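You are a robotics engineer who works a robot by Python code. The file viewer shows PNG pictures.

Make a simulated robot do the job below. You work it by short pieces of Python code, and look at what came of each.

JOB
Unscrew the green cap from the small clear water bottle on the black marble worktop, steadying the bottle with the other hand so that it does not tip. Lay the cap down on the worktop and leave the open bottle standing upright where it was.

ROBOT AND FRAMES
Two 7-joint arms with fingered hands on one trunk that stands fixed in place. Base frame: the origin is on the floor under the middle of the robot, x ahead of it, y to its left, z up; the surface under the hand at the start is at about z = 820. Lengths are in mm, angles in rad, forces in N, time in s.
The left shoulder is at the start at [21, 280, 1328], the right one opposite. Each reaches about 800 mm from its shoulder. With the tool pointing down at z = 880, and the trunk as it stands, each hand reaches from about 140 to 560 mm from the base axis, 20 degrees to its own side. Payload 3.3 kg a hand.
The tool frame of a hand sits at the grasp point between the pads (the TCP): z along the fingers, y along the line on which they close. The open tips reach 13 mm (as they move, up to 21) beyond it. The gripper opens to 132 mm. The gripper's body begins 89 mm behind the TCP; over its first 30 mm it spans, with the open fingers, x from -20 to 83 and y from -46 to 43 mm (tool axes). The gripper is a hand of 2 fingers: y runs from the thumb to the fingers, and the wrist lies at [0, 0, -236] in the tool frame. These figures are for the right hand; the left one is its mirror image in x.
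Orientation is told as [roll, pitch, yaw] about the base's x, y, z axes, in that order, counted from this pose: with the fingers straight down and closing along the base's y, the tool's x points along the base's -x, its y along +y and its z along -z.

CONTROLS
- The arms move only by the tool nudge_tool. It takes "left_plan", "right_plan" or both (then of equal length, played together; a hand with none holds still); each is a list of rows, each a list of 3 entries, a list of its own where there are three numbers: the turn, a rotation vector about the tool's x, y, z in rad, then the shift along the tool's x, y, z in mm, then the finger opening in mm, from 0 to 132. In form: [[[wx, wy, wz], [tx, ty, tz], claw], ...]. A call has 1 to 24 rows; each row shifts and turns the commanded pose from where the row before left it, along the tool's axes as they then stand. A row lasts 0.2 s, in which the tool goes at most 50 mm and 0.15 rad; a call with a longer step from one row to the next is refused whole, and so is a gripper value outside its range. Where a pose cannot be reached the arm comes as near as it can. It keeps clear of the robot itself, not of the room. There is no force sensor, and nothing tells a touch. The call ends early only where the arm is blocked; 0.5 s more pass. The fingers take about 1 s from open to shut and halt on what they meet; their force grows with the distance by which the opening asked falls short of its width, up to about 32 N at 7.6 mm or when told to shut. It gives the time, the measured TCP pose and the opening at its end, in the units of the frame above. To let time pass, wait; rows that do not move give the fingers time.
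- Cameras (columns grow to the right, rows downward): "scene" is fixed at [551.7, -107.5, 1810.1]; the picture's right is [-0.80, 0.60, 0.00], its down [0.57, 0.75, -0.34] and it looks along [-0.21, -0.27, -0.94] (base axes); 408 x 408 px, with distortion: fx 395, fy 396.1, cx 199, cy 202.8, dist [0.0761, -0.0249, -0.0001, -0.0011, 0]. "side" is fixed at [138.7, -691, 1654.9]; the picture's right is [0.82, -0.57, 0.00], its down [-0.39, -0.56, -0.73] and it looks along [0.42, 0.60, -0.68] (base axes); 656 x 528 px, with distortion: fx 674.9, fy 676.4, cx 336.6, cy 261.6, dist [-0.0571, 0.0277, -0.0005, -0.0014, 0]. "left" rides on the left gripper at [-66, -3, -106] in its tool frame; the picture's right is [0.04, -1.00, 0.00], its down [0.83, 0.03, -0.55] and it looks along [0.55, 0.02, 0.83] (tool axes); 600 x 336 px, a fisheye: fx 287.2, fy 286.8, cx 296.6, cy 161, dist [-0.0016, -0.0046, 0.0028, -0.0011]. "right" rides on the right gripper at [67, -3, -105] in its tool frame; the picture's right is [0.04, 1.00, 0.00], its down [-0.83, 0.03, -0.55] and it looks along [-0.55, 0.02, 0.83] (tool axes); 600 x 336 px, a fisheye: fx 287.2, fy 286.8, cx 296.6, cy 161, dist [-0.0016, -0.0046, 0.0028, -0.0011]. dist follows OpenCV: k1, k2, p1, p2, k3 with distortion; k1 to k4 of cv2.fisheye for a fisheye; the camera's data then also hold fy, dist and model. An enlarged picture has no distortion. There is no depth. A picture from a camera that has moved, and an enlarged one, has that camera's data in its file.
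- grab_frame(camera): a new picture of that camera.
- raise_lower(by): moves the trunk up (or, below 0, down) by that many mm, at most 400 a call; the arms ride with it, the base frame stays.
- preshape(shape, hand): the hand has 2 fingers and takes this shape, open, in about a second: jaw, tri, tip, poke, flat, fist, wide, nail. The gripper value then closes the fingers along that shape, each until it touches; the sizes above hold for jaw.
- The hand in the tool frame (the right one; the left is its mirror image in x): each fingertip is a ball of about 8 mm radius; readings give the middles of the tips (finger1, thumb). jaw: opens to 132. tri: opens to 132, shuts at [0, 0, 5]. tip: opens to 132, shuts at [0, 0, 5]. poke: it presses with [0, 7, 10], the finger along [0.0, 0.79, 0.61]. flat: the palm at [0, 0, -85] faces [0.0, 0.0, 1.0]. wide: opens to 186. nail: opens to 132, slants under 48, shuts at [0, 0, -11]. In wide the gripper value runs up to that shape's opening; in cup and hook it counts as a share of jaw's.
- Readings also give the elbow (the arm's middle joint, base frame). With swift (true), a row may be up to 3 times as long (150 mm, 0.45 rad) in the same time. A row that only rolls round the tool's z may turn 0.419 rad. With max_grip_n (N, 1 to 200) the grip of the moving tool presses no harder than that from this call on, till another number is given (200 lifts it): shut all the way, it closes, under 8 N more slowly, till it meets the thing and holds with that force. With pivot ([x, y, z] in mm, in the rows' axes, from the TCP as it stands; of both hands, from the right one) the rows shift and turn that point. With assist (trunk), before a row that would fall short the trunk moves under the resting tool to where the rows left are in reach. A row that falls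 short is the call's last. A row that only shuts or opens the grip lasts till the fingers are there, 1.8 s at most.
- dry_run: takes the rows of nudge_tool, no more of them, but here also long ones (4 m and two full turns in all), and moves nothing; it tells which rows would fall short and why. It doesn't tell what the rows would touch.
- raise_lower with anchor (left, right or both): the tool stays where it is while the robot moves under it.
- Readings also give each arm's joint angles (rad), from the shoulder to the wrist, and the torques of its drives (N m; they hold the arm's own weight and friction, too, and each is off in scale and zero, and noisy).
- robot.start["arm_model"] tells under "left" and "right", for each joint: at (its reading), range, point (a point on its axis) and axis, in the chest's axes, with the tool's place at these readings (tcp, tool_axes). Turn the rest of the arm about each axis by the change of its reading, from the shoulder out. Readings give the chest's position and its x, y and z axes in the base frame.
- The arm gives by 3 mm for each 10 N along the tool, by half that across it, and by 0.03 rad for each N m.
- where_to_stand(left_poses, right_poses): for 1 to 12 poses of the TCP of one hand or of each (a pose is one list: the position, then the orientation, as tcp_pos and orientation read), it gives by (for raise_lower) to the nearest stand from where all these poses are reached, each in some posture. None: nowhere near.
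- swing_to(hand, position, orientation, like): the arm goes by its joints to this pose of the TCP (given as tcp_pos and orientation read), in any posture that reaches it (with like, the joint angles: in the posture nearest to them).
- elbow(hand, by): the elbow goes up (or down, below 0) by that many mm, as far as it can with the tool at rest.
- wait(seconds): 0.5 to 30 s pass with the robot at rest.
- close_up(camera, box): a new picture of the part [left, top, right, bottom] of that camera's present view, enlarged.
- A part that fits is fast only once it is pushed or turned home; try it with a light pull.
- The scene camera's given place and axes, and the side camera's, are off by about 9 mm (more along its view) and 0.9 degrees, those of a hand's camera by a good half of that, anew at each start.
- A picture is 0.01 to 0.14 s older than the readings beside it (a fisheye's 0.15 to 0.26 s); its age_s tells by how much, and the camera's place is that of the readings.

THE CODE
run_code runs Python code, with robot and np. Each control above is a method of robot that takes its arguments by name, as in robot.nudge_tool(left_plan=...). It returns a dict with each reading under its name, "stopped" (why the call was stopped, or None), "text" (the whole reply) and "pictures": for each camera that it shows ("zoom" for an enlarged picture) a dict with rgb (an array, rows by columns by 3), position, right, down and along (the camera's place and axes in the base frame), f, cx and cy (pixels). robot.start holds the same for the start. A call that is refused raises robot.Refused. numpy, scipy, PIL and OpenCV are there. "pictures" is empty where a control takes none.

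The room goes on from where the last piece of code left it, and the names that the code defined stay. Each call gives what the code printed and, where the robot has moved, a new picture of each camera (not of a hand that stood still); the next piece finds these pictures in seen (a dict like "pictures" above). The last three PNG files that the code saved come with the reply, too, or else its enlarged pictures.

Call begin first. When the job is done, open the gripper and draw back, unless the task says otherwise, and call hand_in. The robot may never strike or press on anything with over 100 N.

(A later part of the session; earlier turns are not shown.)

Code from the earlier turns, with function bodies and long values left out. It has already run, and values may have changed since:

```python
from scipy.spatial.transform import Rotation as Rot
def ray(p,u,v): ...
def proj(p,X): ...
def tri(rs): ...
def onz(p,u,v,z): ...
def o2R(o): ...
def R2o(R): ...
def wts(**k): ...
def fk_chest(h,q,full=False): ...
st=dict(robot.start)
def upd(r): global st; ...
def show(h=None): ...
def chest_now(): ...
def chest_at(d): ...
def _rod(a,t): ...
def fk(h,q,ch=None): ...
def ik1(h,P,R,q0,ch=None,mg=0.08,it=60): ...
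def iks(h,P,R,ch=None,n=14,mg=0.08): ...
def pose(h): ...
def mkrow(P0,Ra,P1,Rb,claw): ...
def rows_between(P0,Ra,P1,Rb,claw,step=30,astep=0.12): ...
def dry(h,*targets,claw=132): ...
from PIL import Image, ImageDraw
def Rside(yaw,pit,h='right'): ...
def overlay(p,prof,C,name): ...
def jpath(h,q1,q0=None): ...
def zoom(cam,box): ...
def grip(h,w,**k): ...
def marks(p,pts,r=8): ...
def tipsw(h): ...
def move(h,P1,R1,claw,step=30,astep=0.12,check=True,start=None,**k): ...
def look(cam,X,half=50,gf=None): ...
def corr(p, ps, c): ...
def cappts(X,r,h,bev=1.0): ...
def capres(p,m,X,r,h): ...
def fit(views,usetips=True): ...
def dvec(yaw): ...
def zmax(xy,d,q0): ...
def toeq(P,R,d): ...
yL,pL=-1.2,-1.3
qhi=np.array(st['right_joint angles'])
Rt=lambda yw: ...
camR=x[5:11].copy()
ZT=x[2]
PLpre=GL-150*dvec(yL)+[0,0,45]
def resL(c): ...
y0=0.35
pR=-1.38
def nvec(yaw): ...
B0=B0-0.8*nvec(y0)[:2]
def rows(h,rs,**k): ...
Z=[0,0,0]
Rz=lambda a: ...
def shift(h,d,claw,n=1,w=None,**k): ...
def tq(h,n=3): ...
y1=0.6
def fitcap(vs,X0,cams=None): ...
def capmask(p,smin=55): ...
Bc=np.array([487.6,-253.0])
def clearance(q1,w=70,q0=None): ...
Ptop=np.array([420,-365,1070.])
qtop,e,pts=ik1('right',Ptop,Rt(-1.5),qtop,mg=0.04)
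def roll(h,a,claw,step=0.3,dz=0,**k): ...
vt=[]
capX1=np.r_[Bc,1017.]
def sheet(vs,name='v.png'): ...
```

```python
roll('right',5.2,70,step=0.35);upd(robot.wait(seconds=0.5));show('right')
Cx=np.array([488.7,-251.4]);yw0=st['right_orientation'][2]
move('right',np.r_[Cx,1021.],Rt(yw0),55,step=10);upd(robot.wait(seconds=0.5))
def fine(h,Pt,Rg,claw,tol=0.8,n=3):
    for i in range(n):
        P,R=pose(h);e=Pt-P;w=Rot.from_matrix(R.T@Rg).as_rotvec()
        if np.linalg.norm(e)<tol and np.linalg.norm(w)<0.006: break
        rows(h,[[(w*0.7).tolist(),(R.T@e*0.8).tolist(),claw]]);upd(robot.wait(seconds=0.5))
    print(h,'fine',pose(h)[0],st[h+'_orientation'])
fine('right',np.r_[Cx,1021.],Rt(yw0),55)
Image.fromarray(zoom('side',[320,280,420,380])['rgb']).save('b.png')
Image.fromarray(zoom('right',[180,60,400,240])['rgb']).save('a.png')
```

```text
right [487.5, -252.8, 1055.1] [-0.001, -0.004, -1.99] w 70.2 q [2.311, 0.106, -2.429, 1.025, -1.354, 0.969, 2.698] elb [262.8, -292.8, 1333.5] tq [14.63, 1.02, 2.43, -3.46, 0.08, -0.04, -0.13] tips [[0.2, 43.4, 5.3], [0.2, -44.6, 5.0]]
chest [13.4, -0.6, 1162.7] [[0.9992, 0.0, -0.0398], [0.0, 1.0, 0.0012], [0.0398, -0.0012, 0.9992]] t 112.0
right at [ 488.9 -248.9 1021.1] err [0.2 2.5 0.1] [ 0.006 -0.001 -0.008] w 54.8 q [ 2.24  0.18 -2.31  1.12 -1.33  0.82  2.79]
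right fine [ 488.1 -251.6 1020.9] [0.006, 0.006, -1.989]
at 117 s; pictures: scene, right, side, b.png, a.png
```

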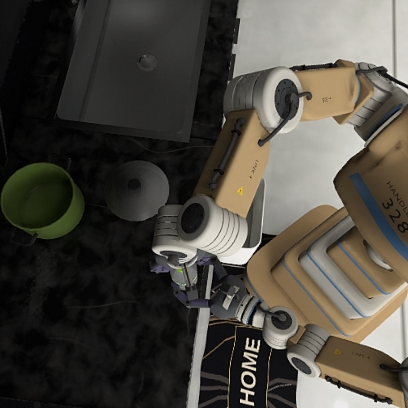

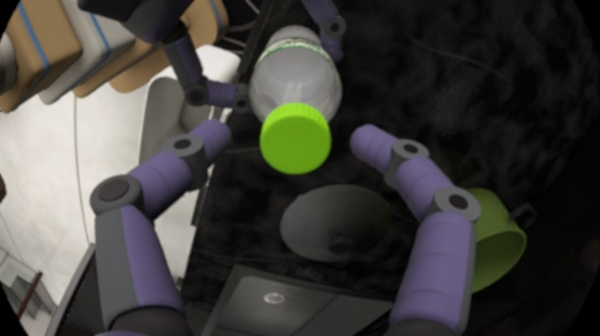

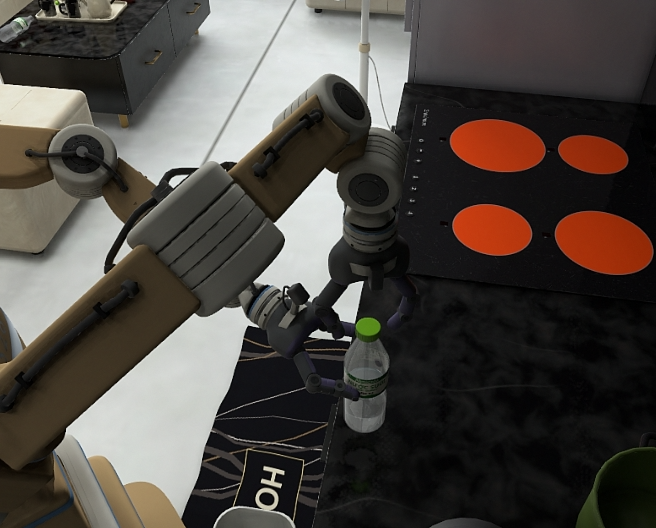

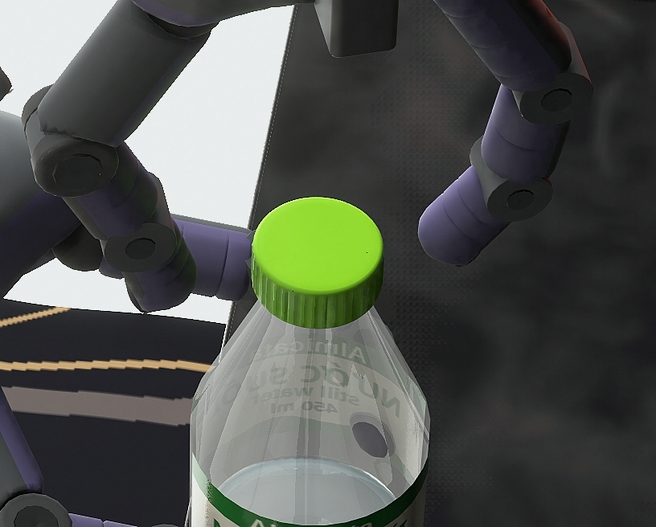

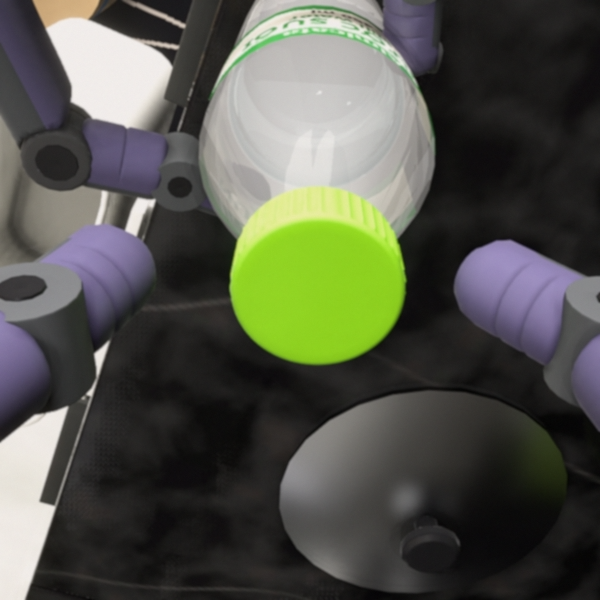

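```python
rows('right',[[Z,[0,1.0,0],42]]);upd(robot.wait(seconds=0.5))
rows('right',[[Z,Z,0]],max_grip_n=6);show('right')
rows('right',[[Z,Z,0]],max_grip_n=32);upd(robot.wait(seconds=0.5));show()
L0=robot.grab_frame(camera='left')['pictures']['left']['rgb'];A0=zoom('right',[220,80,370,200])['rgb']
for i in range(3):
    roll('right',-0.2,0,step=0.07);print(st['right_tcp_pos'],st['right_orientation'],st['right_gripper_width'],st['right_joint torques'],st['right_fingertips'],st['left_joint torques'])
upd(robot.wait(seconds=0.5))
L1=robot.grab_frame(camera='left')['pictures']['left']['rgb'];A1=zoom('right',[220,80,370,200])['rgb']
Image.fromarray(np.hstack([L0,L1])).save('a.png');Image.fromarray(np.hstack([A0,A1])).save('b.png')
```

```text
right [489.0, -251.4, 1020.8] [0.006, 0.006, -1.989] w 28.0 q [2.246, 0.19, -2.307, 1.124, -1.326, 0.805, 2.787] elb [273.4, -315.3, 1320.6] tq [14.84, 0.52, 3.47, -2.98, 0.07, -0.07, -0.02] tips [[0.5, 23.5, 4.8], [-1.3, -19.5, 4.9]]
chest [13.5, -0.7, 1162.6] [[0.9992, 0.0001, -0.0399], [0.0, 1.0, 0.0013], [0.0399, -0.0013, 0.9992]] t 119.3
left [488.6, -250.9, 919.9] [0.002, -1.334, -1.208] w 50.1 q [1.47, -0.307, -2.318, 0.923, 0.389, -0.099, -2.824] elb [294.0, 174.6, 1106.1] tq [12.93, -1.4, 2.86, -1.98, 1.25, 0.0, 0.05] tips [[0.7, 34.2, 5.1], [-0.7, -32.4, 3.8]]
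right [488.1, -252.3, 1022.2] [0.006, 0.006, -1.987] w 26.2 q [2.246, 0.192, -2.306, 1.126, -1.328, 0.803, 2.787] elb [272.9, -316.5, 1318.3] tq [16.18, 0.24, 3.79, -3.75, 0.07, 0.03, -0.04] tips [[-0.6, 21.9, 5.1], [0.2, -18.4, 4.5]]
chest [13.6, -0.8, 1162.6] [[0.9992, 0.0001, -0.04], [0.0, 1.0, 0.0013], [0.04, -0.0013, 0.9992]] t 121.2
[488.4, -250.2, 1020.3] [0.001, 0.006, -1.805] 26.2 [15.86, -0.66, 3.77, -4.05, 0.72, -0.09, -0.54] [[-0.6, 21.9, 5.1], [0.2, -18.4, 4.5]] [12.92, -2.74, 3.32, -1.03, 1.36, 0.6, -0.1]
[487.9, -249.8, 1020.7] [0.005, 0.004, -1.6] 26.5 [16.65, 0.38, 4.21, -4.16, 0.76, -0.26, -0.43] [[-0.6, 21.9, 5.1], [0.2, -18.4, 4.5]] [12.72, -2.14, 2.91, -1.25, 1.48, 0.78, -0.12]
[488.0, -249.8, 1020.6] [0.0, 0.005, -1.388] 26.5 [15.54, -0.42, 3.32, -4.55, 0.57, -0.13, -0.12] [[-0.6, 21.9, 5.1], [0.2, -18.4, 4.5]] [12.55, -2.97, 3.66, -1.53, 1.58, 0.47, -0.08]
at 125 s; pictures: scene, right, side, a.png, b.png
```

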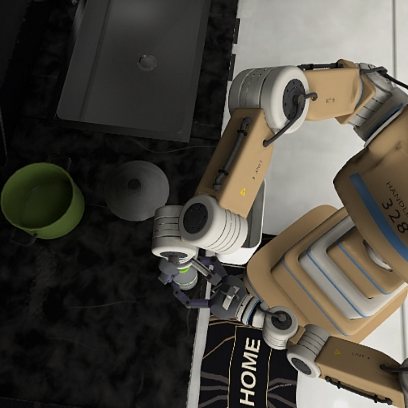

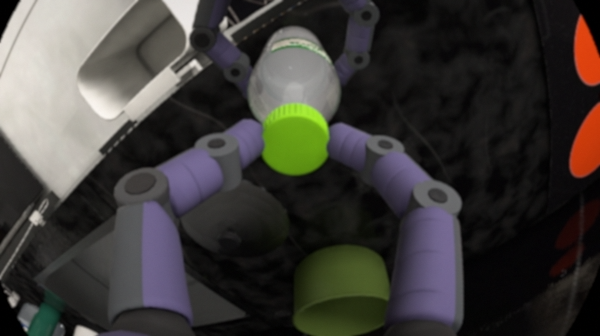

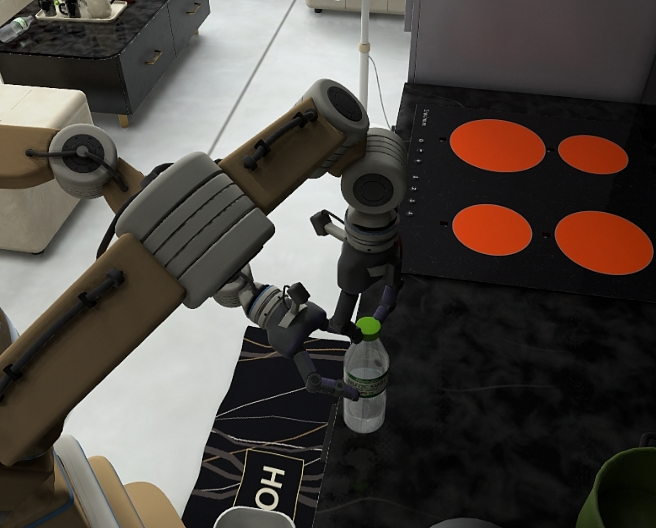

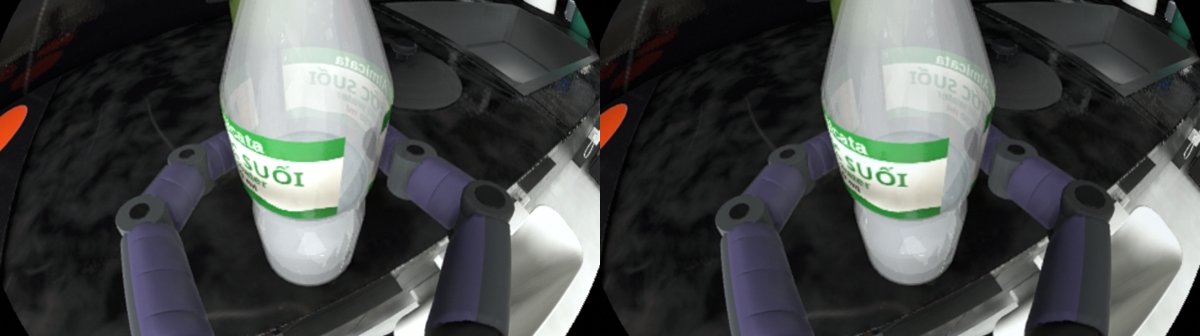

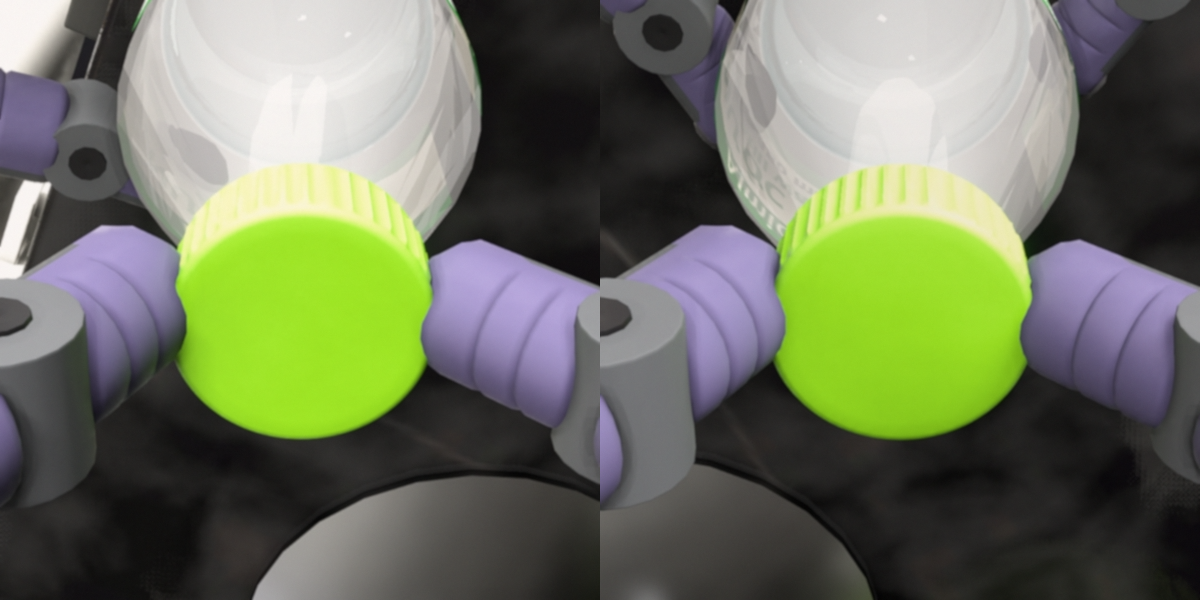

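```python
ims=[]
for i in range(4):
    roll('right',-1.2,0,step=0.15,dz=-0.6);upd(robot.wait(seconds=0.5))
    print(st['right_tcp_pos'],st['right_orientation'],st['right_gripper_width'],st['right_joint angles'][6],st['right_joint torques'],st['left_joint torques'])
    ims.append(zoom('side',[335,300,405,360])['rgb'])
Image.fromarray(np.vstack([np.hstack(ims[:2]),np.hstack(ims[2:])])).save('b.png')
L2=robot.grab_frame(camera='left')['pictures']['left']['rgb'];Image.fromarray(np.hstack([L0,L2])).save('a.png')
```

```text
[488.4, -253.1, 1023.0] [0.0, 0.002, -0.195] 26.5 1.103 [15.05, -0.46, 3.59, -4.38, 0.56, 0.15, -0.16] [12.69, -3.16, 3.3, -1.45, 1.27, 0.23, -0.05]
[487.9, -249.7, 1023.6] [-0.001, -0.003, 1.006] 26.5 -0.103 [14.93, 0.16, 3.45, -3.76, 0.05, 0.26, -0.07] [12.72, -0.61, 2.97, -2.47, 0.82, -0.15, 0.07]
[488.4, -251.7, 1023.7] [-0.002, -0.005, 2.207] 26.5 -1.304 [15.29, 0.64, 3.08, -3.33, -0.15, 0.14, -0.05] [13.09, 0.05, 2.69, -2.77, 0.84, -0.35, 0.11]
[489.0, -251.8, 1025.5] [-0.001, -0.001, -2.876] 26.6 -2.484 [14.18, 0.11, 2.82, -3.66, -0.01, -0.03, -0.05] [13.95, -1.6, 3.48, -2.25, 1.77, -0.1, 0.1]
at 135 s; pictures: scene, right, side, b.png, a.png
```

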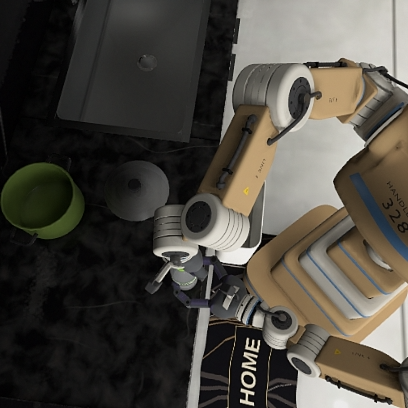

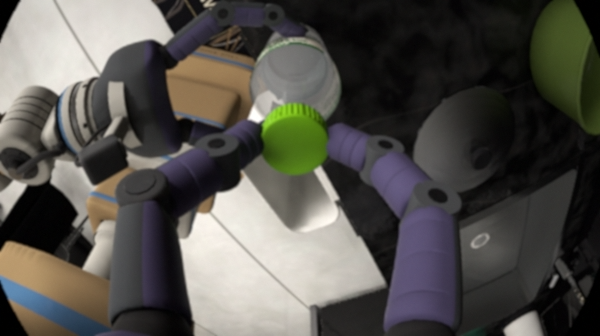

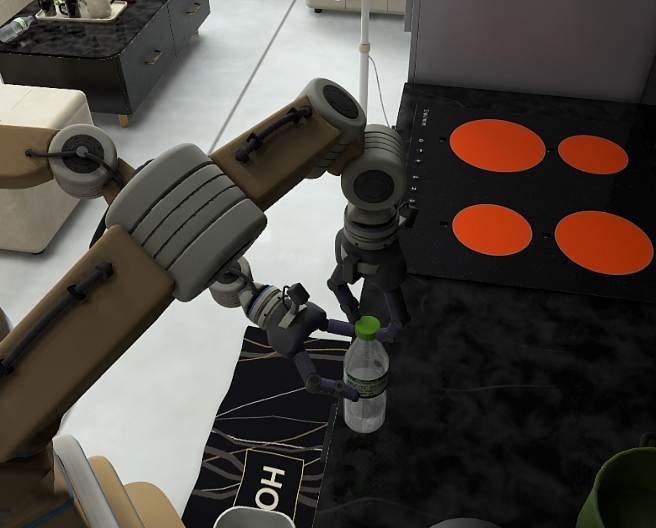

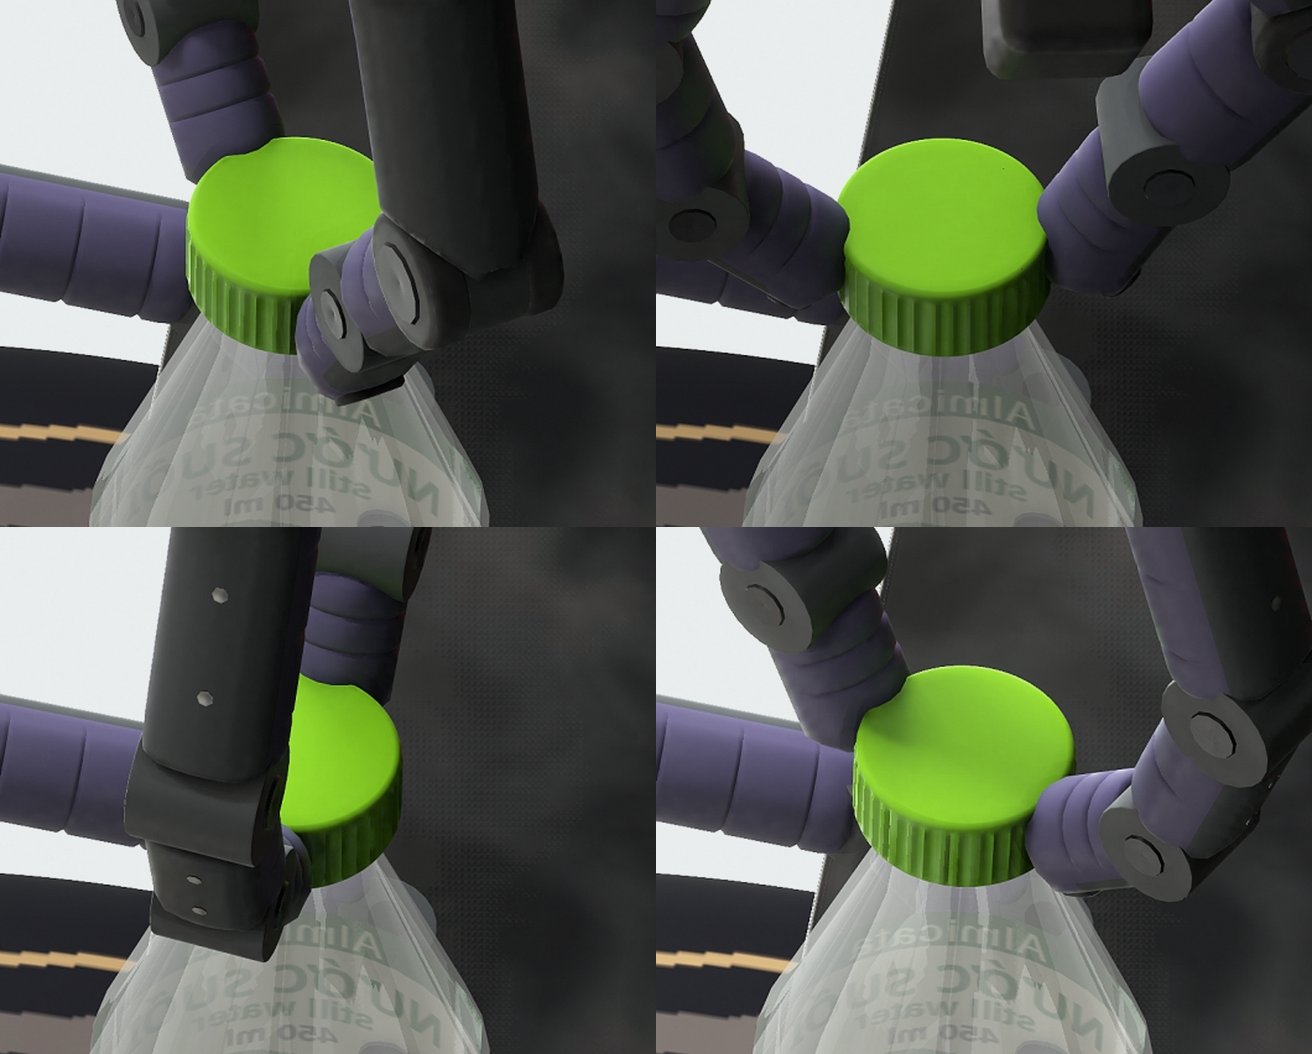

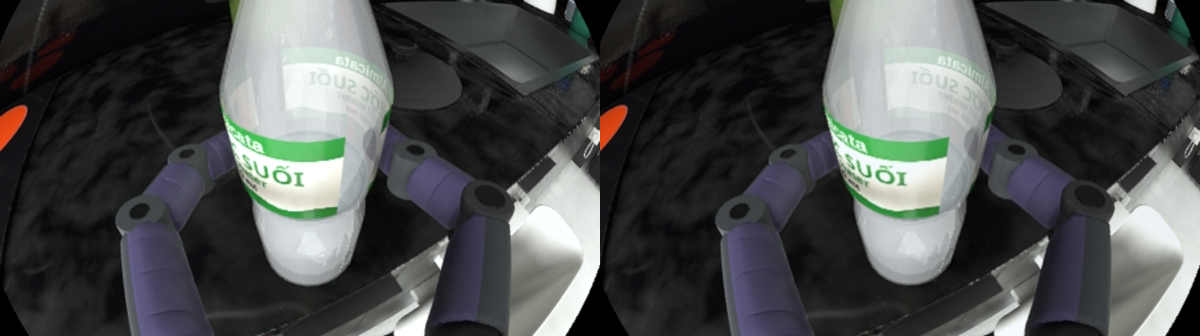

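```python
roll('right',-0.3,0,step=0.15,dz=-0.2);upd(robot.wait(seconds=0.5))
print(st['right_tcp_pos'],st['right_joint torques'],st['left_joint torques'])
ims=[zoom('side',[335,300,405,360])['rgb']]
for i in range(3):
    rows('right',[[Z,[0,0,-1.5],0]]);upd(robot.wait(seconds=0.5))
    print(st['right_tcp_pos'],st['right_joint torques'],st['left_joint torques'],st['left_tcp_pos'])
    ims.append(zoom('side',[335,300,405,360])['rgb'])
    if st['left_joint torques'][0]<12: print('pulling');break
Image.fromarray(np.hstack([ims[0],ims[-1]])).save('b.png')
```

```text
[487.9, -252.2, 1025.6] [14.02, 0.8, 2.89, -3.94, 0.04, -0.03, -0.06] [13.81, -1.57, 3.89, -2.17, 1.88, -0.05, 0.02]
[488.4, -251.5, 1026.6] [13.93, 0.08, 2.61, -3.91, 0.05, -0.05, -0.09] [13.73, -1.73, 3.84, -2.25, 1.83, -0.1, 0.06] [487.8, -251.6, 919.9]
[488.9, -251.0, 1029.5] [14.2, 0.18, 2.68, -3.59, 0.06, -0.05, -0.07] [14.27, -1.72, 4.21, -2.68, 1.77, -0.12, 0.01] [487.8, -251.6, 919.8]
[487.7, -251.8, 1029.7] [14.28, 0.08, 2.55, -3.81, 0.06, -0.04, -0.08] [13.86, -1.63, 3.58, -2.47, 1.84, -0.12, -0.02] [487.8, -251.6, 919.8]
at 139 s; pictures: scene, right, side, b.png
```

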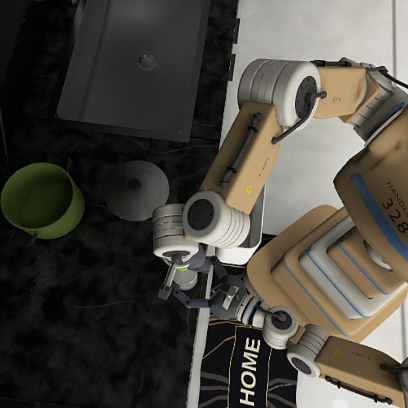

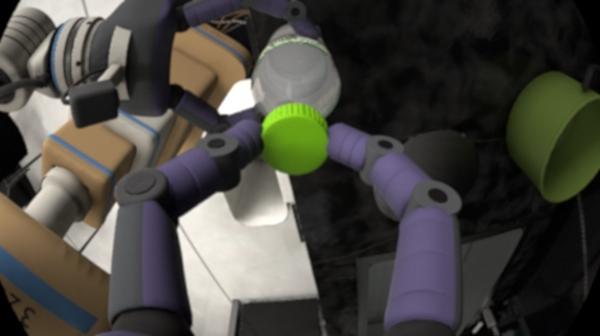

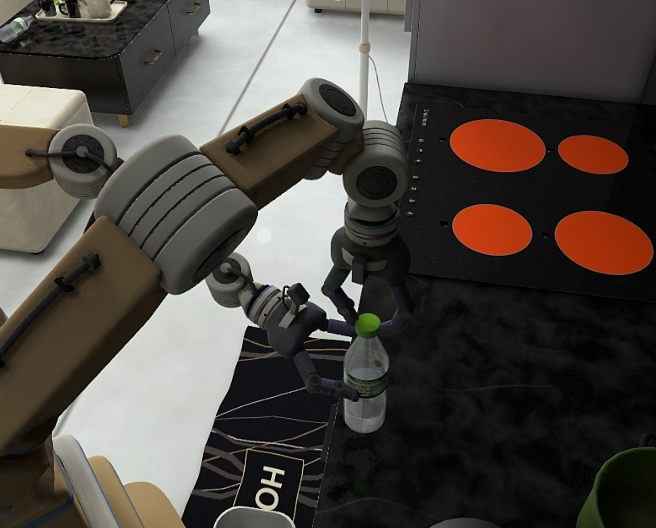

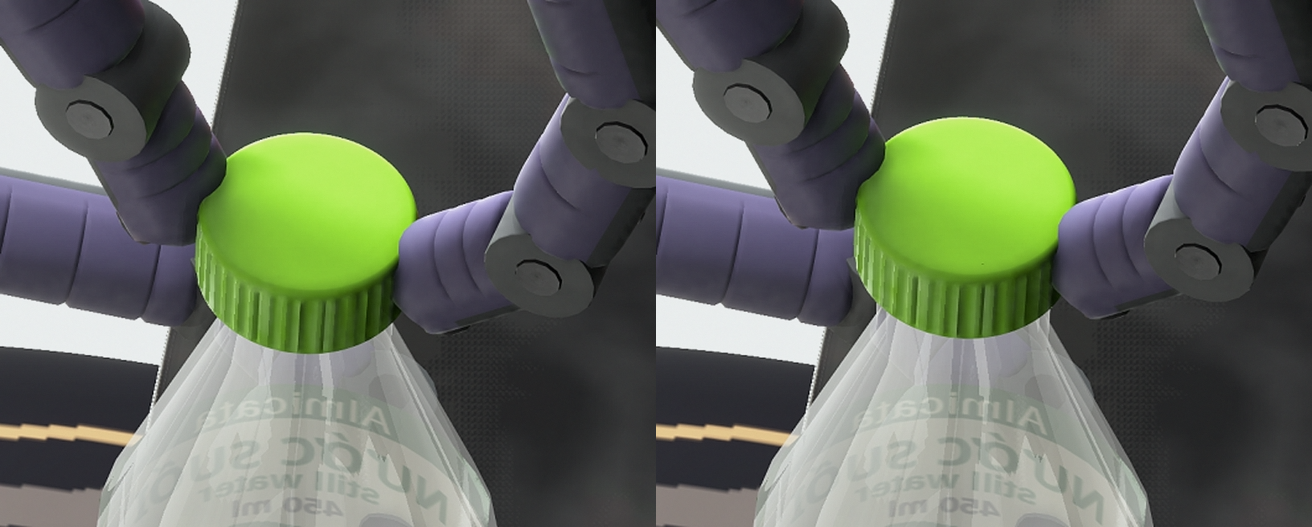

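```python
P,R=pose('right')
move('right',np.r_[P[:2],1056],R,0,step=4);upd(robot.wait(seconds=0.5))
Image.fromarray(zoom('side',[320,280,420,380])['rgb']).save('b.png')
CP=np.array([520.,-378])
print(dry('right',([480,-330,1056],Rt(2.8)),([500,-378,1020],Rt(1.57)),([*CP,900],Rt(1.57)),([*CP,835],Rt(1.57)),claw=0)[:400])
```

```text
right at [ 488.2 -251.7 1056.9] err [0.5 0.1 0.9] [0. 0. 0.] w 26.6 q [ 2.38  0.09 -2.56  1.12 -1.13  1.06 -2.84]
every row is in reach | right fingertips at the last pose, as now bent (base frame): [[499.0, -377.0, 830.0], [540.0, -377.0, 830.0]]
at 141 s; pictures: scene, right, side, b.png
```

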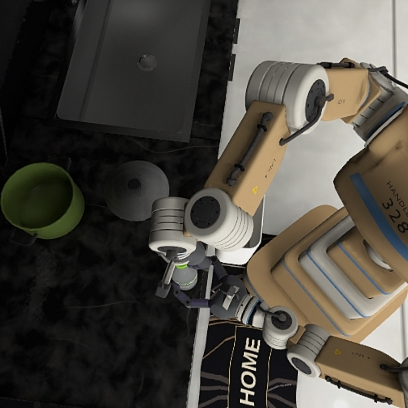

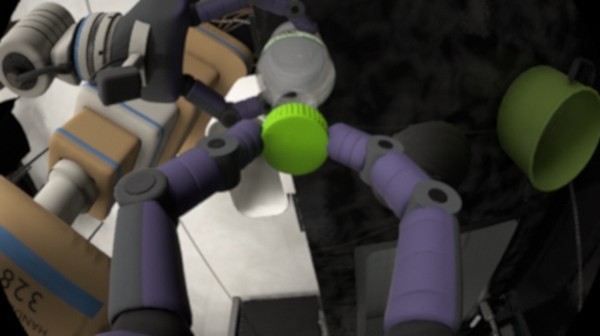

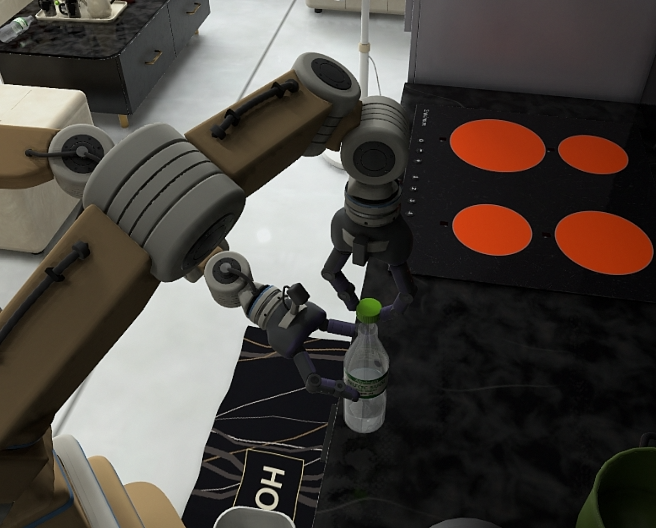

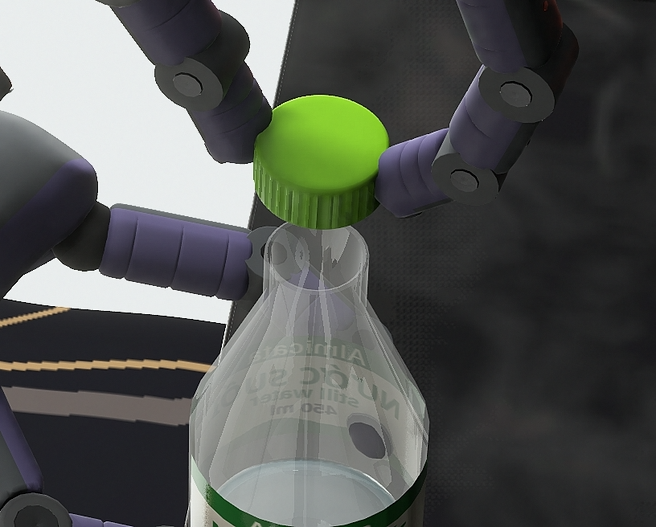

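```python
move('right',np.array([480,-330,1056.]),Rt(2.8),0,step=15,max_grip_n=15)
move('right',np.array([500,-378,1020.]),Rt(1.57),0,step=15)
move('right',np.r_[CP,900.],Rt(1.57),0,step=20)
move('right',np.r_[CP,858.],Rt(1.57),0,step=10);upd(robot.wait(seconds=0.5));show()
```

```text
right at [ 480.4 -328.9 1054.8] err [ 0.4  1.1 -1.2] [-0.004 -0.003 -0.   ] w 25.9 q [ 2.36  0.26 -2.53  1.1  -1.32  0.95 -2.2 ]
right at [ 500.4 -378.2 1019.3] err [ 0.4 -0.2 -0.7] [ 0.005 -0.004  0.003] w 26.0 q [ 2.16  0.29 -2.48  0.77 -1.49  0.88 -1.31]
right at [ 518.6 -377.7  899.7] err [-1.4  0.3 -0.3] [0.003 0.002 0.002] w 26.0 q [ 1.93  0.37 -2.36  0.84 -1.25  0.67 -1.11]
right at [ 521.6 -379.9  859.9] err [ 1.6 -1.9  1.9] [ 0.     0.009 -0.007] w 26.0 q [ 1.83  0.36 -2.36  0.8  -1.18  0.63 -1.08]
left [487.8, -251.7, 919.8] [0.002, -1.334, -1.207] w 50.4 q [1.482, -0.304, -2.314, 0.941, 0.386, -0.106, -2.822] elb [293.0, 174.8, 1105.1] tq [13.99, -1.65, 4.06, -2.19, 1.83, -0.18, 0.05] tips [[-0.4, 33.9, 4.1], [-0.7, -32.4, 3.8]]
right [521.5, -379.9, 860.1] [0.009, 0.0, 1.563] w 26.0 q [1.831, 0.361, -2.358, 0.798, -1.182, 0.632, -1.084] elb [303.0, -362.9, 1200.1] tq [16.34, -0.37, 2.84, -2.62, 0.0, -0.06, -0.1] tips [[0.6, 21.1, 4.5], [0.7, -19.8, 5.1]]
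chest [14.0, -1.9, 1159.6] [[0.9991, 0.0001, -0.0412], [0.0, 1.0, 0.0018], [0.0412, -0.0018, 0.9991]] t 151.4
at 151 s; pictures: scene, right, side
```

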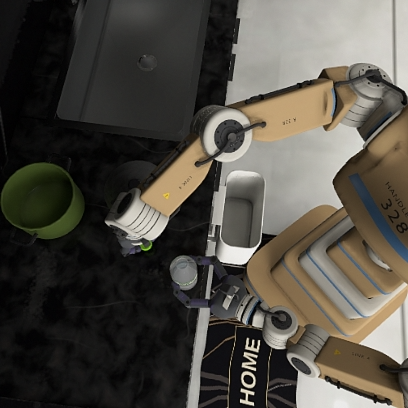

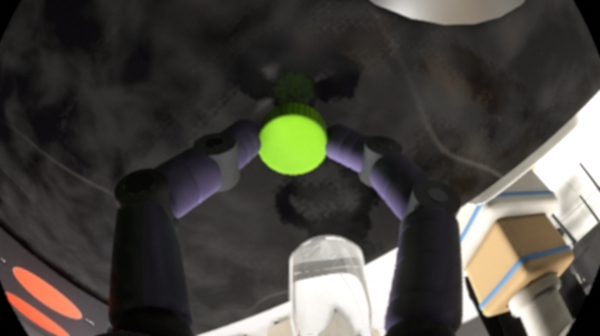

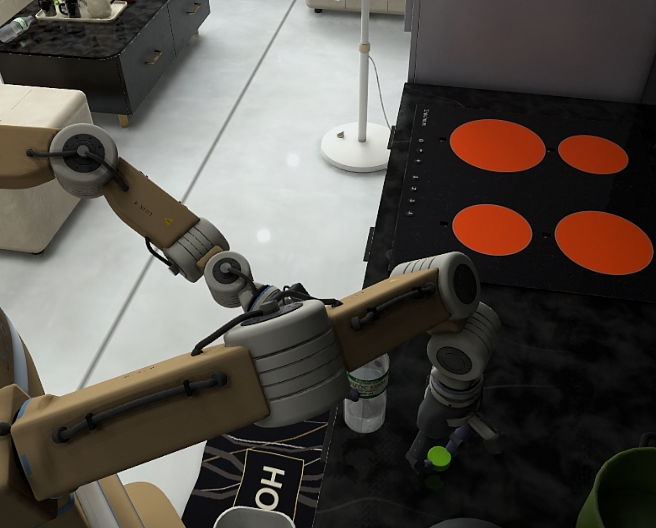

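```python
move('right',np.r_[CP,845.],Rt(1.57),0,step=4)
t0=tq('right',3);print(pose('right')[0],t0)
for i in range(9):
    rows('right',[[Z,[0,0,1.5],0]]);t=tq('right',2);print(pose('right')[0],t)
    if t[0]<t0[0]-1.5: break
Image.fromarray(zoom('side',[400,420,480,500])['rgb']).save('b.png')
```

```text
right at [ 519.7 -376.9  843.6] err [-0.3  1.1 -1.4] [-0.002 -0.007  0.001] w 25.9 q [ 1.8   0.4  -2.27  0.84 -1.19  0.53 -1.08]
[ 519.4 -377.   843.8] [16.13 -0.82  3.06 -2.34  0.06 -0.06 -0.08]
[ 519.1 -376.8  843.9] [16.16 -0.73  3.19 -2.45  0.04 -0.06 -0.08]
[ 520.7 -377.   840.8] [16.02 -0.5   3.12 -2.5   0.05 -0.04 -0.08]
[ 520.  -376.4  839.3] [16.35 -0.38  3.08 -2.28  0.06 -0.08 -0.08]
[ 517.6 -377.6  839.4] [16.18 -0.66  3.18 -2.28  0.06 -0.05 -0.1 ]
[ 519.5 -377.8  836.2] [16.22 -0.74  3.17 -2.35  0.06 -0.07 -0.08]
[ 519.3 -376.9  835. ] [16.12 -0.32  3.14 -2.26  0.05 -0.08 -0.06]
[ 518.9 -376.9  834.5] [14.97 -0.55  2.86 -2.06 -0.15  0.01 -0.1 ]
[ 519.5 -377.8  833.6] [13.84 -1.    3.03 -1.55  0.23  0.21 -0.05]
at 167 s; pictures: scene, right, side, b.png
```

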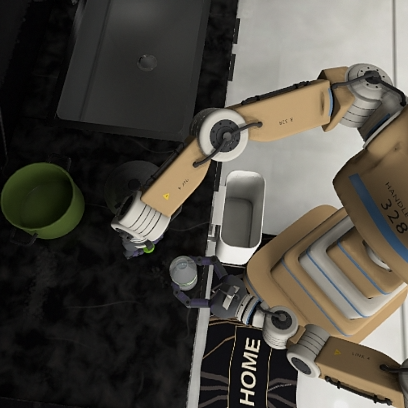

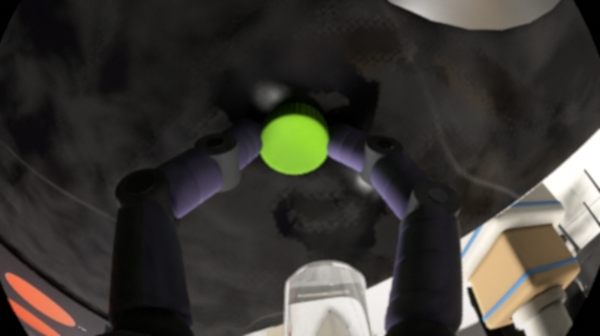

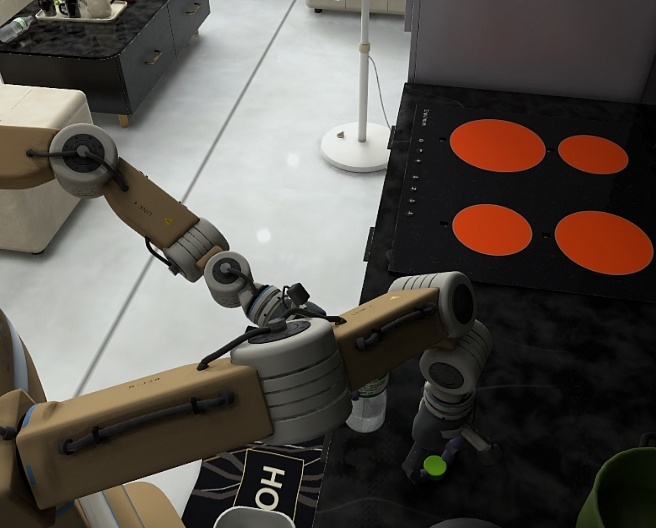

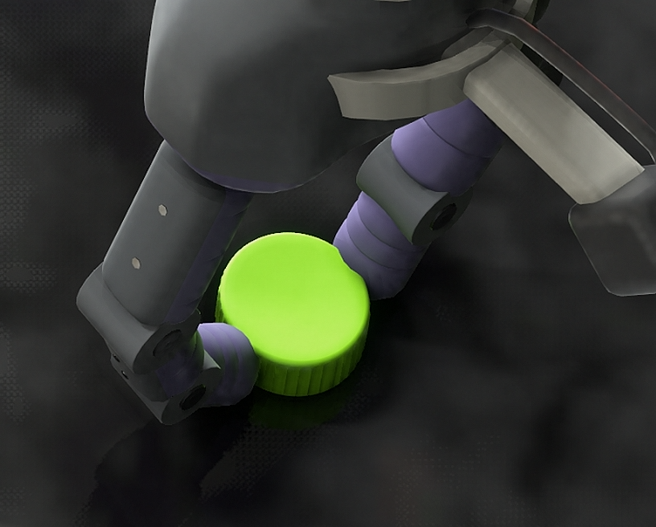

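```python
rows('right',[[Z,[0,0,-1.5],0]])
rows('right',[[Z,Z,w] for w in(27,31,36,42,50)]);upd(robot.wait(seconds=0.5))
move('right',np.r_[CP,900.],Rt(1.57),50,step=12)
move('right',np.array([490,-385,1020.]),Rt(1.57),50,step=25)
move('right',Ptop,Rt(0),50,step=25)
move('right',Ptop,Rt(-1.5),70,step=25);upd(robot.wait(seconds=0.5));show()
Image.fromarray(zoom('side',[400,420,480,500])['rgb']).save('b.png')
print(clearance(qhi));jpath('right',qhi)
```

```text
right at [ 521.2 -379.2  898.1] err [ 1.2 -1.2 -1.9] [ 0.003 -0.     0.   ] w 50.2 q [ 1.91  0.36 -2.34  0.78 -1.28  0.66 -1.16]
right at [ 488.8 -384.6 1019.7] err [-1.2  0.4 -0.3] [ 0.003 -0.     0.   ] w 50.2 q [ 2.24  0.35 -2.51  0.95 -1.4   0.86 -1.19]
right at [ 420.2 -363.7 1070.3] err [0.2 1.3 0.3] [-0.008 -0.003 -0.002] w 50.2 q [ 2.57  0.48 -2.48  1.46 -1.36  0.83  0.67]
right at [ 419.5 -366.  1070.1] err [-0.5 -1.   0.1] [0.005 0.001 0.004] w 69.7 q [ 2.55  0.5  -2.45  1.43 -1.4   0.82  2.13]
left [487.8, -251.7, 919.9] [0.007, -1.335, -1.211] w 50.3 q [1.485, -0.302, -2.313, 0.942, 0.384, -0.105, -2.82] elb [295.3, 173.0, 1104.5] tq [13.7, -1.14, 4.2, -2.82, 1.84, -0.18, 0.07] tips [[-0.4, 34.4, 5.0], [-0.4, -30.9, 3.8]]
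right [419.5, -365.8, 1070.1] [-0.003, 0.005, -1.494] w 69.7 q [2.552, 0.497, -2.454, 1.433, -1.405, 0.824, 2.129] elb [202.0, -406.1, 1359.0] tq [11.79, -3.17, 3.86, -3.33, 0.05, -0.02, -0.13] tips [[0.9, 42.6, 4.3], [-0.4, -43.1, 4.3]]
chest [12.9, -2.7, 1157.8] [[0.9992, 0.0001, -0.041], [0.0, 1.0, 0.0019], [0.041, -0.0019, 0.9992]] t 180.7
[  92. 1043.]
  tcp [ 416. -363. 1074.] z [ 0.  0. -1.] wrist [ 416. -364. 1311.] elbow [ 202. -403. 1360.]
  tcp [ 425. -372. 1064.] z [ 0.08  0.12 -0.99] wrist [ 406. -400. 1298.] elbow [ 186. -444. 1342.]
  tcp [ 435. -377. 1058.] z [ 0.18  0.24 -0.95] wrist [ 393. -433. 1283.] elbow [ 168. -481. 1320.]
  tcp [ 445. -381. 1057.] z [ 0.29  0.35 -0.89] wrist [ 377. -462. 1268.] elbow [ 146. -512. 1293.]
  tcp [ 455. -385. 1062.] z [ 0.41  0.43 -0.8 ] wrist [ 359. -488. 1251.] elbow [ 122. -537. 1262.]
  tcp [ 464. -392. 1073.] z [ 0.53  0.5  -0.69] wrist [ 339. -510. 1235.] elbow [  97. -556. 1227.]
  tcp [ 470. -404. 1088.] z [ 0.65  0.53 -0.55] wrist [ 316. -529. 1217.] elbow [  70. -568. 1190.]
  tcp [ 472. -422. 1108.] z [ 0.76  0.52 -0.39] wrist [ 292. -545. 1200.] elbow [  44. -572. 1152.]
  tcp [ 467. -447. 1129.] z [ 0.85  0.47 -0.22] wrist [ 265. -558. 1181.] elbow [  18. -569. 1113.]
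at 181 s; pictures: scene, right, side, b.png
```

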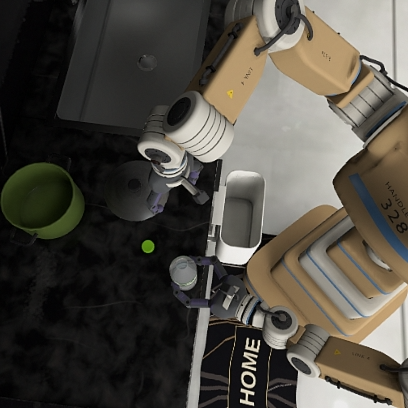

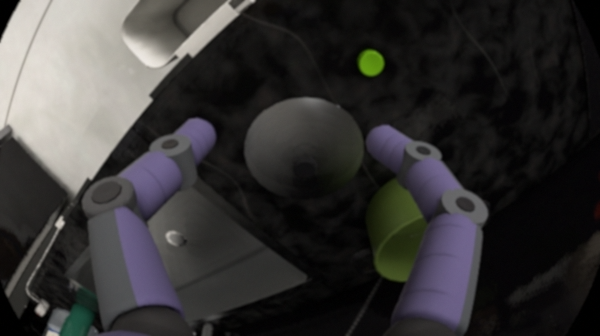

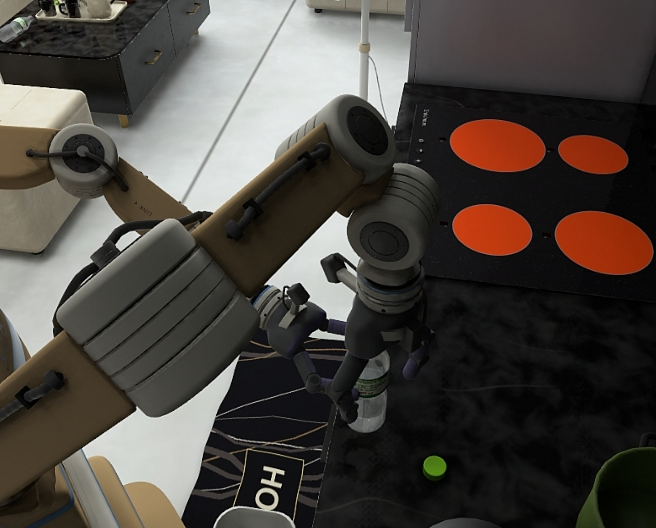

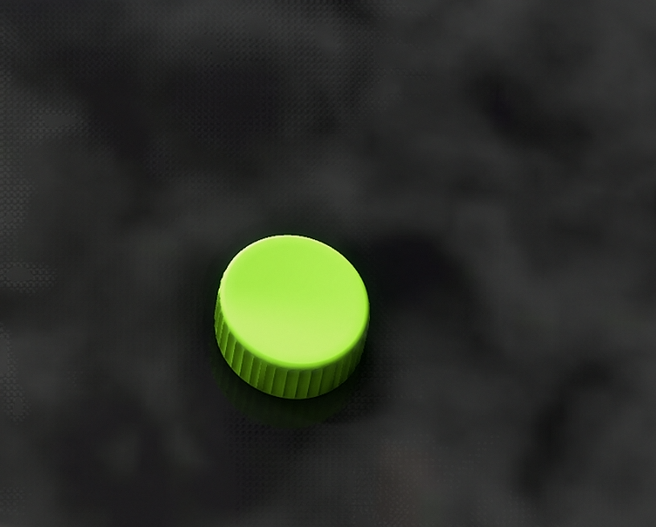

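```python
Ph=np.array([470,-450,1110.]);Rh=Rside(0.5,-1.4)
qh,e,pts=ik1('right',Ph,Rh,qhi,mg=0.04);print(qh,e,clearance(qh))
assert e<5e-3 and clearance(qh)[0]>50 and clearance(qh)[1]>980
upd(robot.swing_to(hand='right',position=Ph.tolist(),orientation=R2o(Rh).tolist(),like=qh.tolist()));show('right')
print(dry('right',([430,-400,1020],Rside(y1,pR)),(np.r_[Bc,960]-140*dvec(y1),Rside(y1,pR)),(np.r_[Bc,926],Rside(y1,pR)),(np.r_[B0,926],Rside(y0,pR)))[:300])
```

```text
[ 2.595  1.857 -2.224  1.9   -0.594  0.315  2.95 ] 6.16791588667929e-05 [  92. 1034.]
right [468.6, -450.5, 1109.6] [-0.013, 1.399, -2.653] w 69.5 q [2.559, 1.855, -2.173, 1.922, -0.6, 0.307, 2.971] elb [6.4, -567.2, 1101.3] tq [4.68, -9.19, 6.26, 1.07, 1.59, 0.05, -0.04] tips [[0.9, 42.6, 4.3], [-0.4, -43.1, 4.3]]
chest [11.4, -3.7, 1155.8] [[0.9992, 0.0001, -0.0404], [0.0, 1.0, 0.003], [0.0404, -0.003, 0.9992]] t 183.2
every row is in reach | right fingertips at the last pose, as now bent (base frame): [[674.0, -384.0, 926.0], [645.0, -303.0, 926.0]]
at 183 s; pictures: scene, right, side
```

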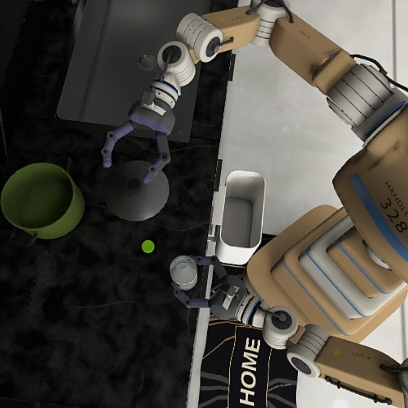

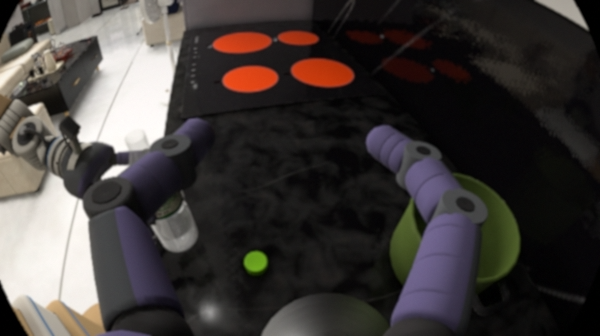

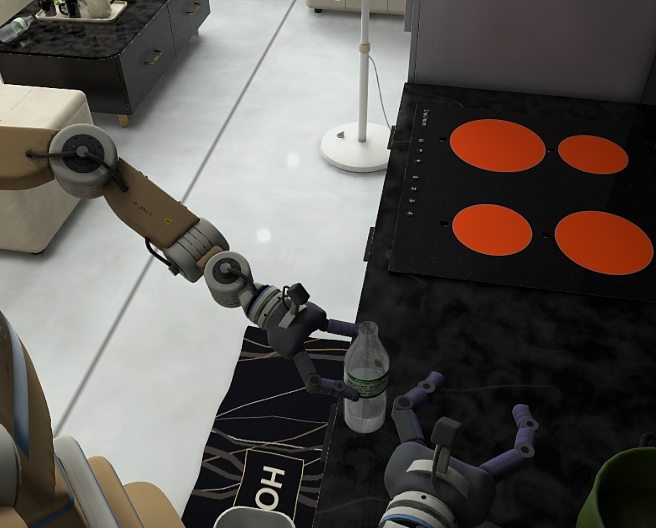

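```python
rows('left',[[Z,Z,w] for w in(51,55,59,65,73,86,100,110)]);upd(robot.wait(seconds=0.5))
P,R=pose('left')
move('left',P-90*dvec(yL)+[0,0,15],R,110,step=15)
move('left',PLpre+[-10,60,100],o2R([0,-1.33,-1.0]),110)
move('right',np.array([430,-400,1020.]),Rside(y1,pR),110)
move('right',np.r_[Bc,950]-100*dvec(y1),Rside(y1,pR),110,step=20);upd(robot.wait(seconds=0.5));show('right')
Bc=Cx.copy()
pz=zoom('right',[170,0,430,260]);pzc=corr(pz,pose('right'),camR)
overlay(pzc,[(825,29),(860,31),(895,28),(926,31)],Bc,'b.png')
```

```text
left at [ 455.2 -167.5  935. ] err [ 0.2  0.2 -0.1] [ 0.001 -0.    -0.   ] w 108.6 q [ 1.66 -0.02 -2.37  1.5   0.52 -0.3  -2.96]
left at [ 423.3  -54.7 1058.7] err [ 0.7  1.5 -1.3] [-0.001  0.006 -0.004] w 108.6 q [ 2.08  0.37 -2.29  2.2   0.32 -0.64 -2.87]
right at [ 429.7 -399.9 1018.8] err [-0.3  0.1 -1.2] [-0.001 -0.002 -0.003] w 107.4 q [ 2.46  2.01 -2.35  2.06 -0.48  0.31  2.77]
right at [ 405.4 -309.   949.8] err [ 0.3  0.5 -0.2] [0.006 0.003 0.002] w 107.5 q [ 1.82  1.65 -2.57  2.26  0.42  0.05  2.64]
right [405.7, -309.1, 949.8] [-0.033, 1.381, -2.572] w 107.5 q [1.815, 1.649, -2.574, 2.255, 0.421, 0.049, 2.642] elb [25.2, -570.8, 1134.7] tq [4.44, -1.13, 4.86, 2.42, 1.39, 0.34, -0.06] tips [[-0.3, 62.2, 6.3], [-0.7, -64.4, 4.8]]
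chest [10.5, -1.7, 1158.6] [[0.9992, 0.0001, -0.0393], [0.0, 1.0, 0.0015], [0.0393, -0.0015, 0.9992]] t 199.9
at 200 s; pictures: scene, right, left, side, b.png
```

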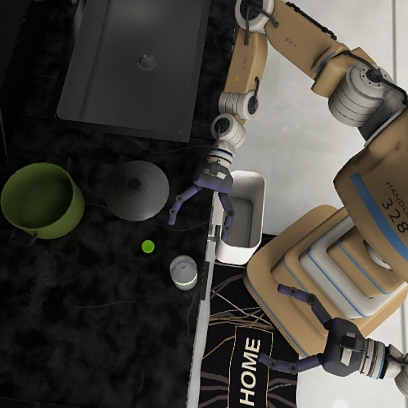

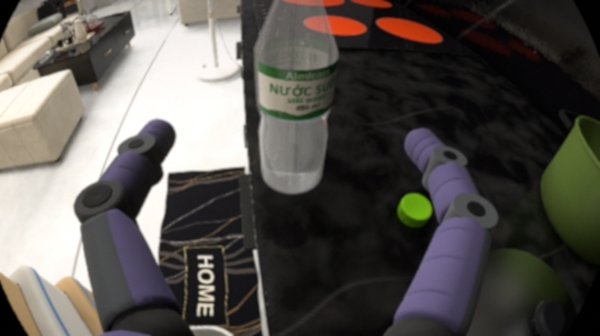

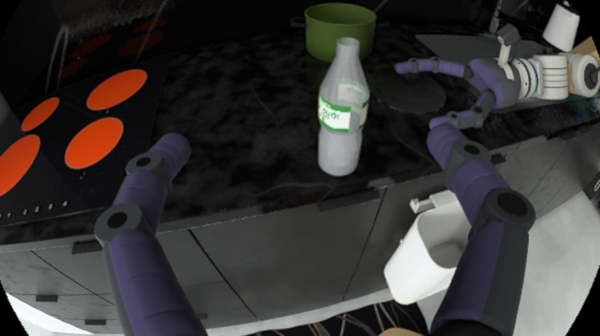

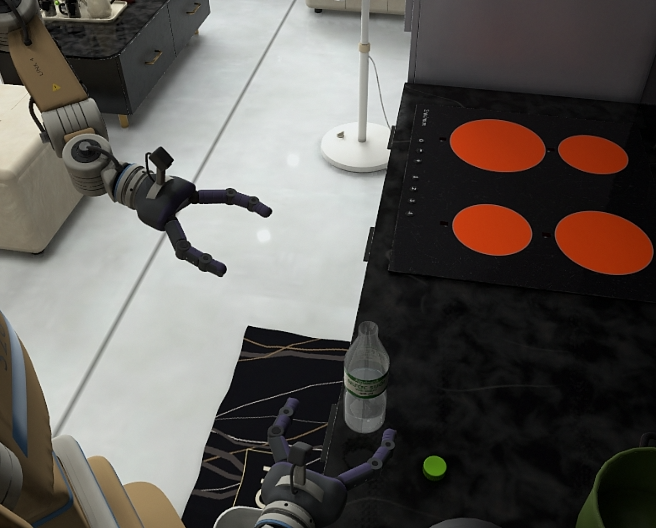

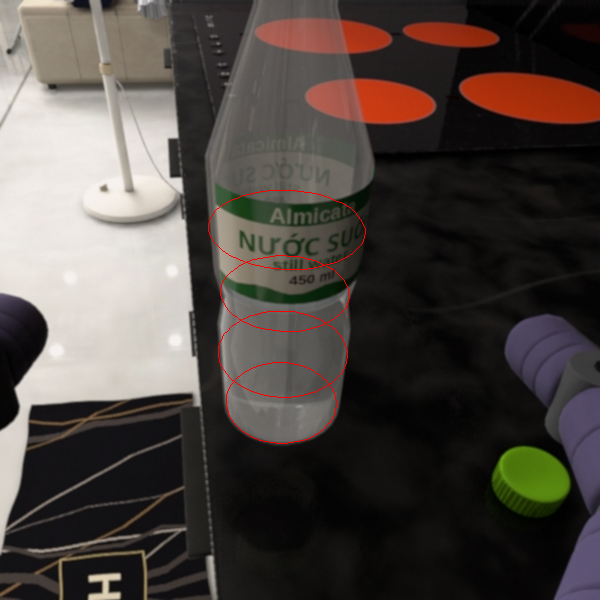

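```python
upd(robot.elbow(hand='right',by=-60))
Bc=np.array([488.5,-252.3]);RG=Rside(y1,pR);G=np.r_[Bc,926.]-1.5*RG[:,2]
move('right',G,RG,110,step=12);upd(robot.wait(seconds=0.5))
fine('right',G,RG,110,tol=1.2,n=2)
pz=zoom('right',[130,0,470,336]);pzc=corr(pz,pose('right'),camR)
overlay(pzc,[(825,29),(860,31),(895,28),(926,31)],Bc,'b.png')
za=zoom('scene',[130,205,240,315]);Image.fromarray(za['rgb']).resize((816,816)).save('a.png')
```

```text
right at [ 487.4 -252.5  927.2] err [0.1 0.6 0.9] [ 0.001 -0.003  0.004] w 107.5 q [ 1.46  1.21 -2.26  2.04  0.61 -0.16  2.76]
right fine [ 487.4 -252.5  927.1] [0.005, 1.383, -2.533]
at 203 s; pictures: scene, right, side, b.png, a.png
```

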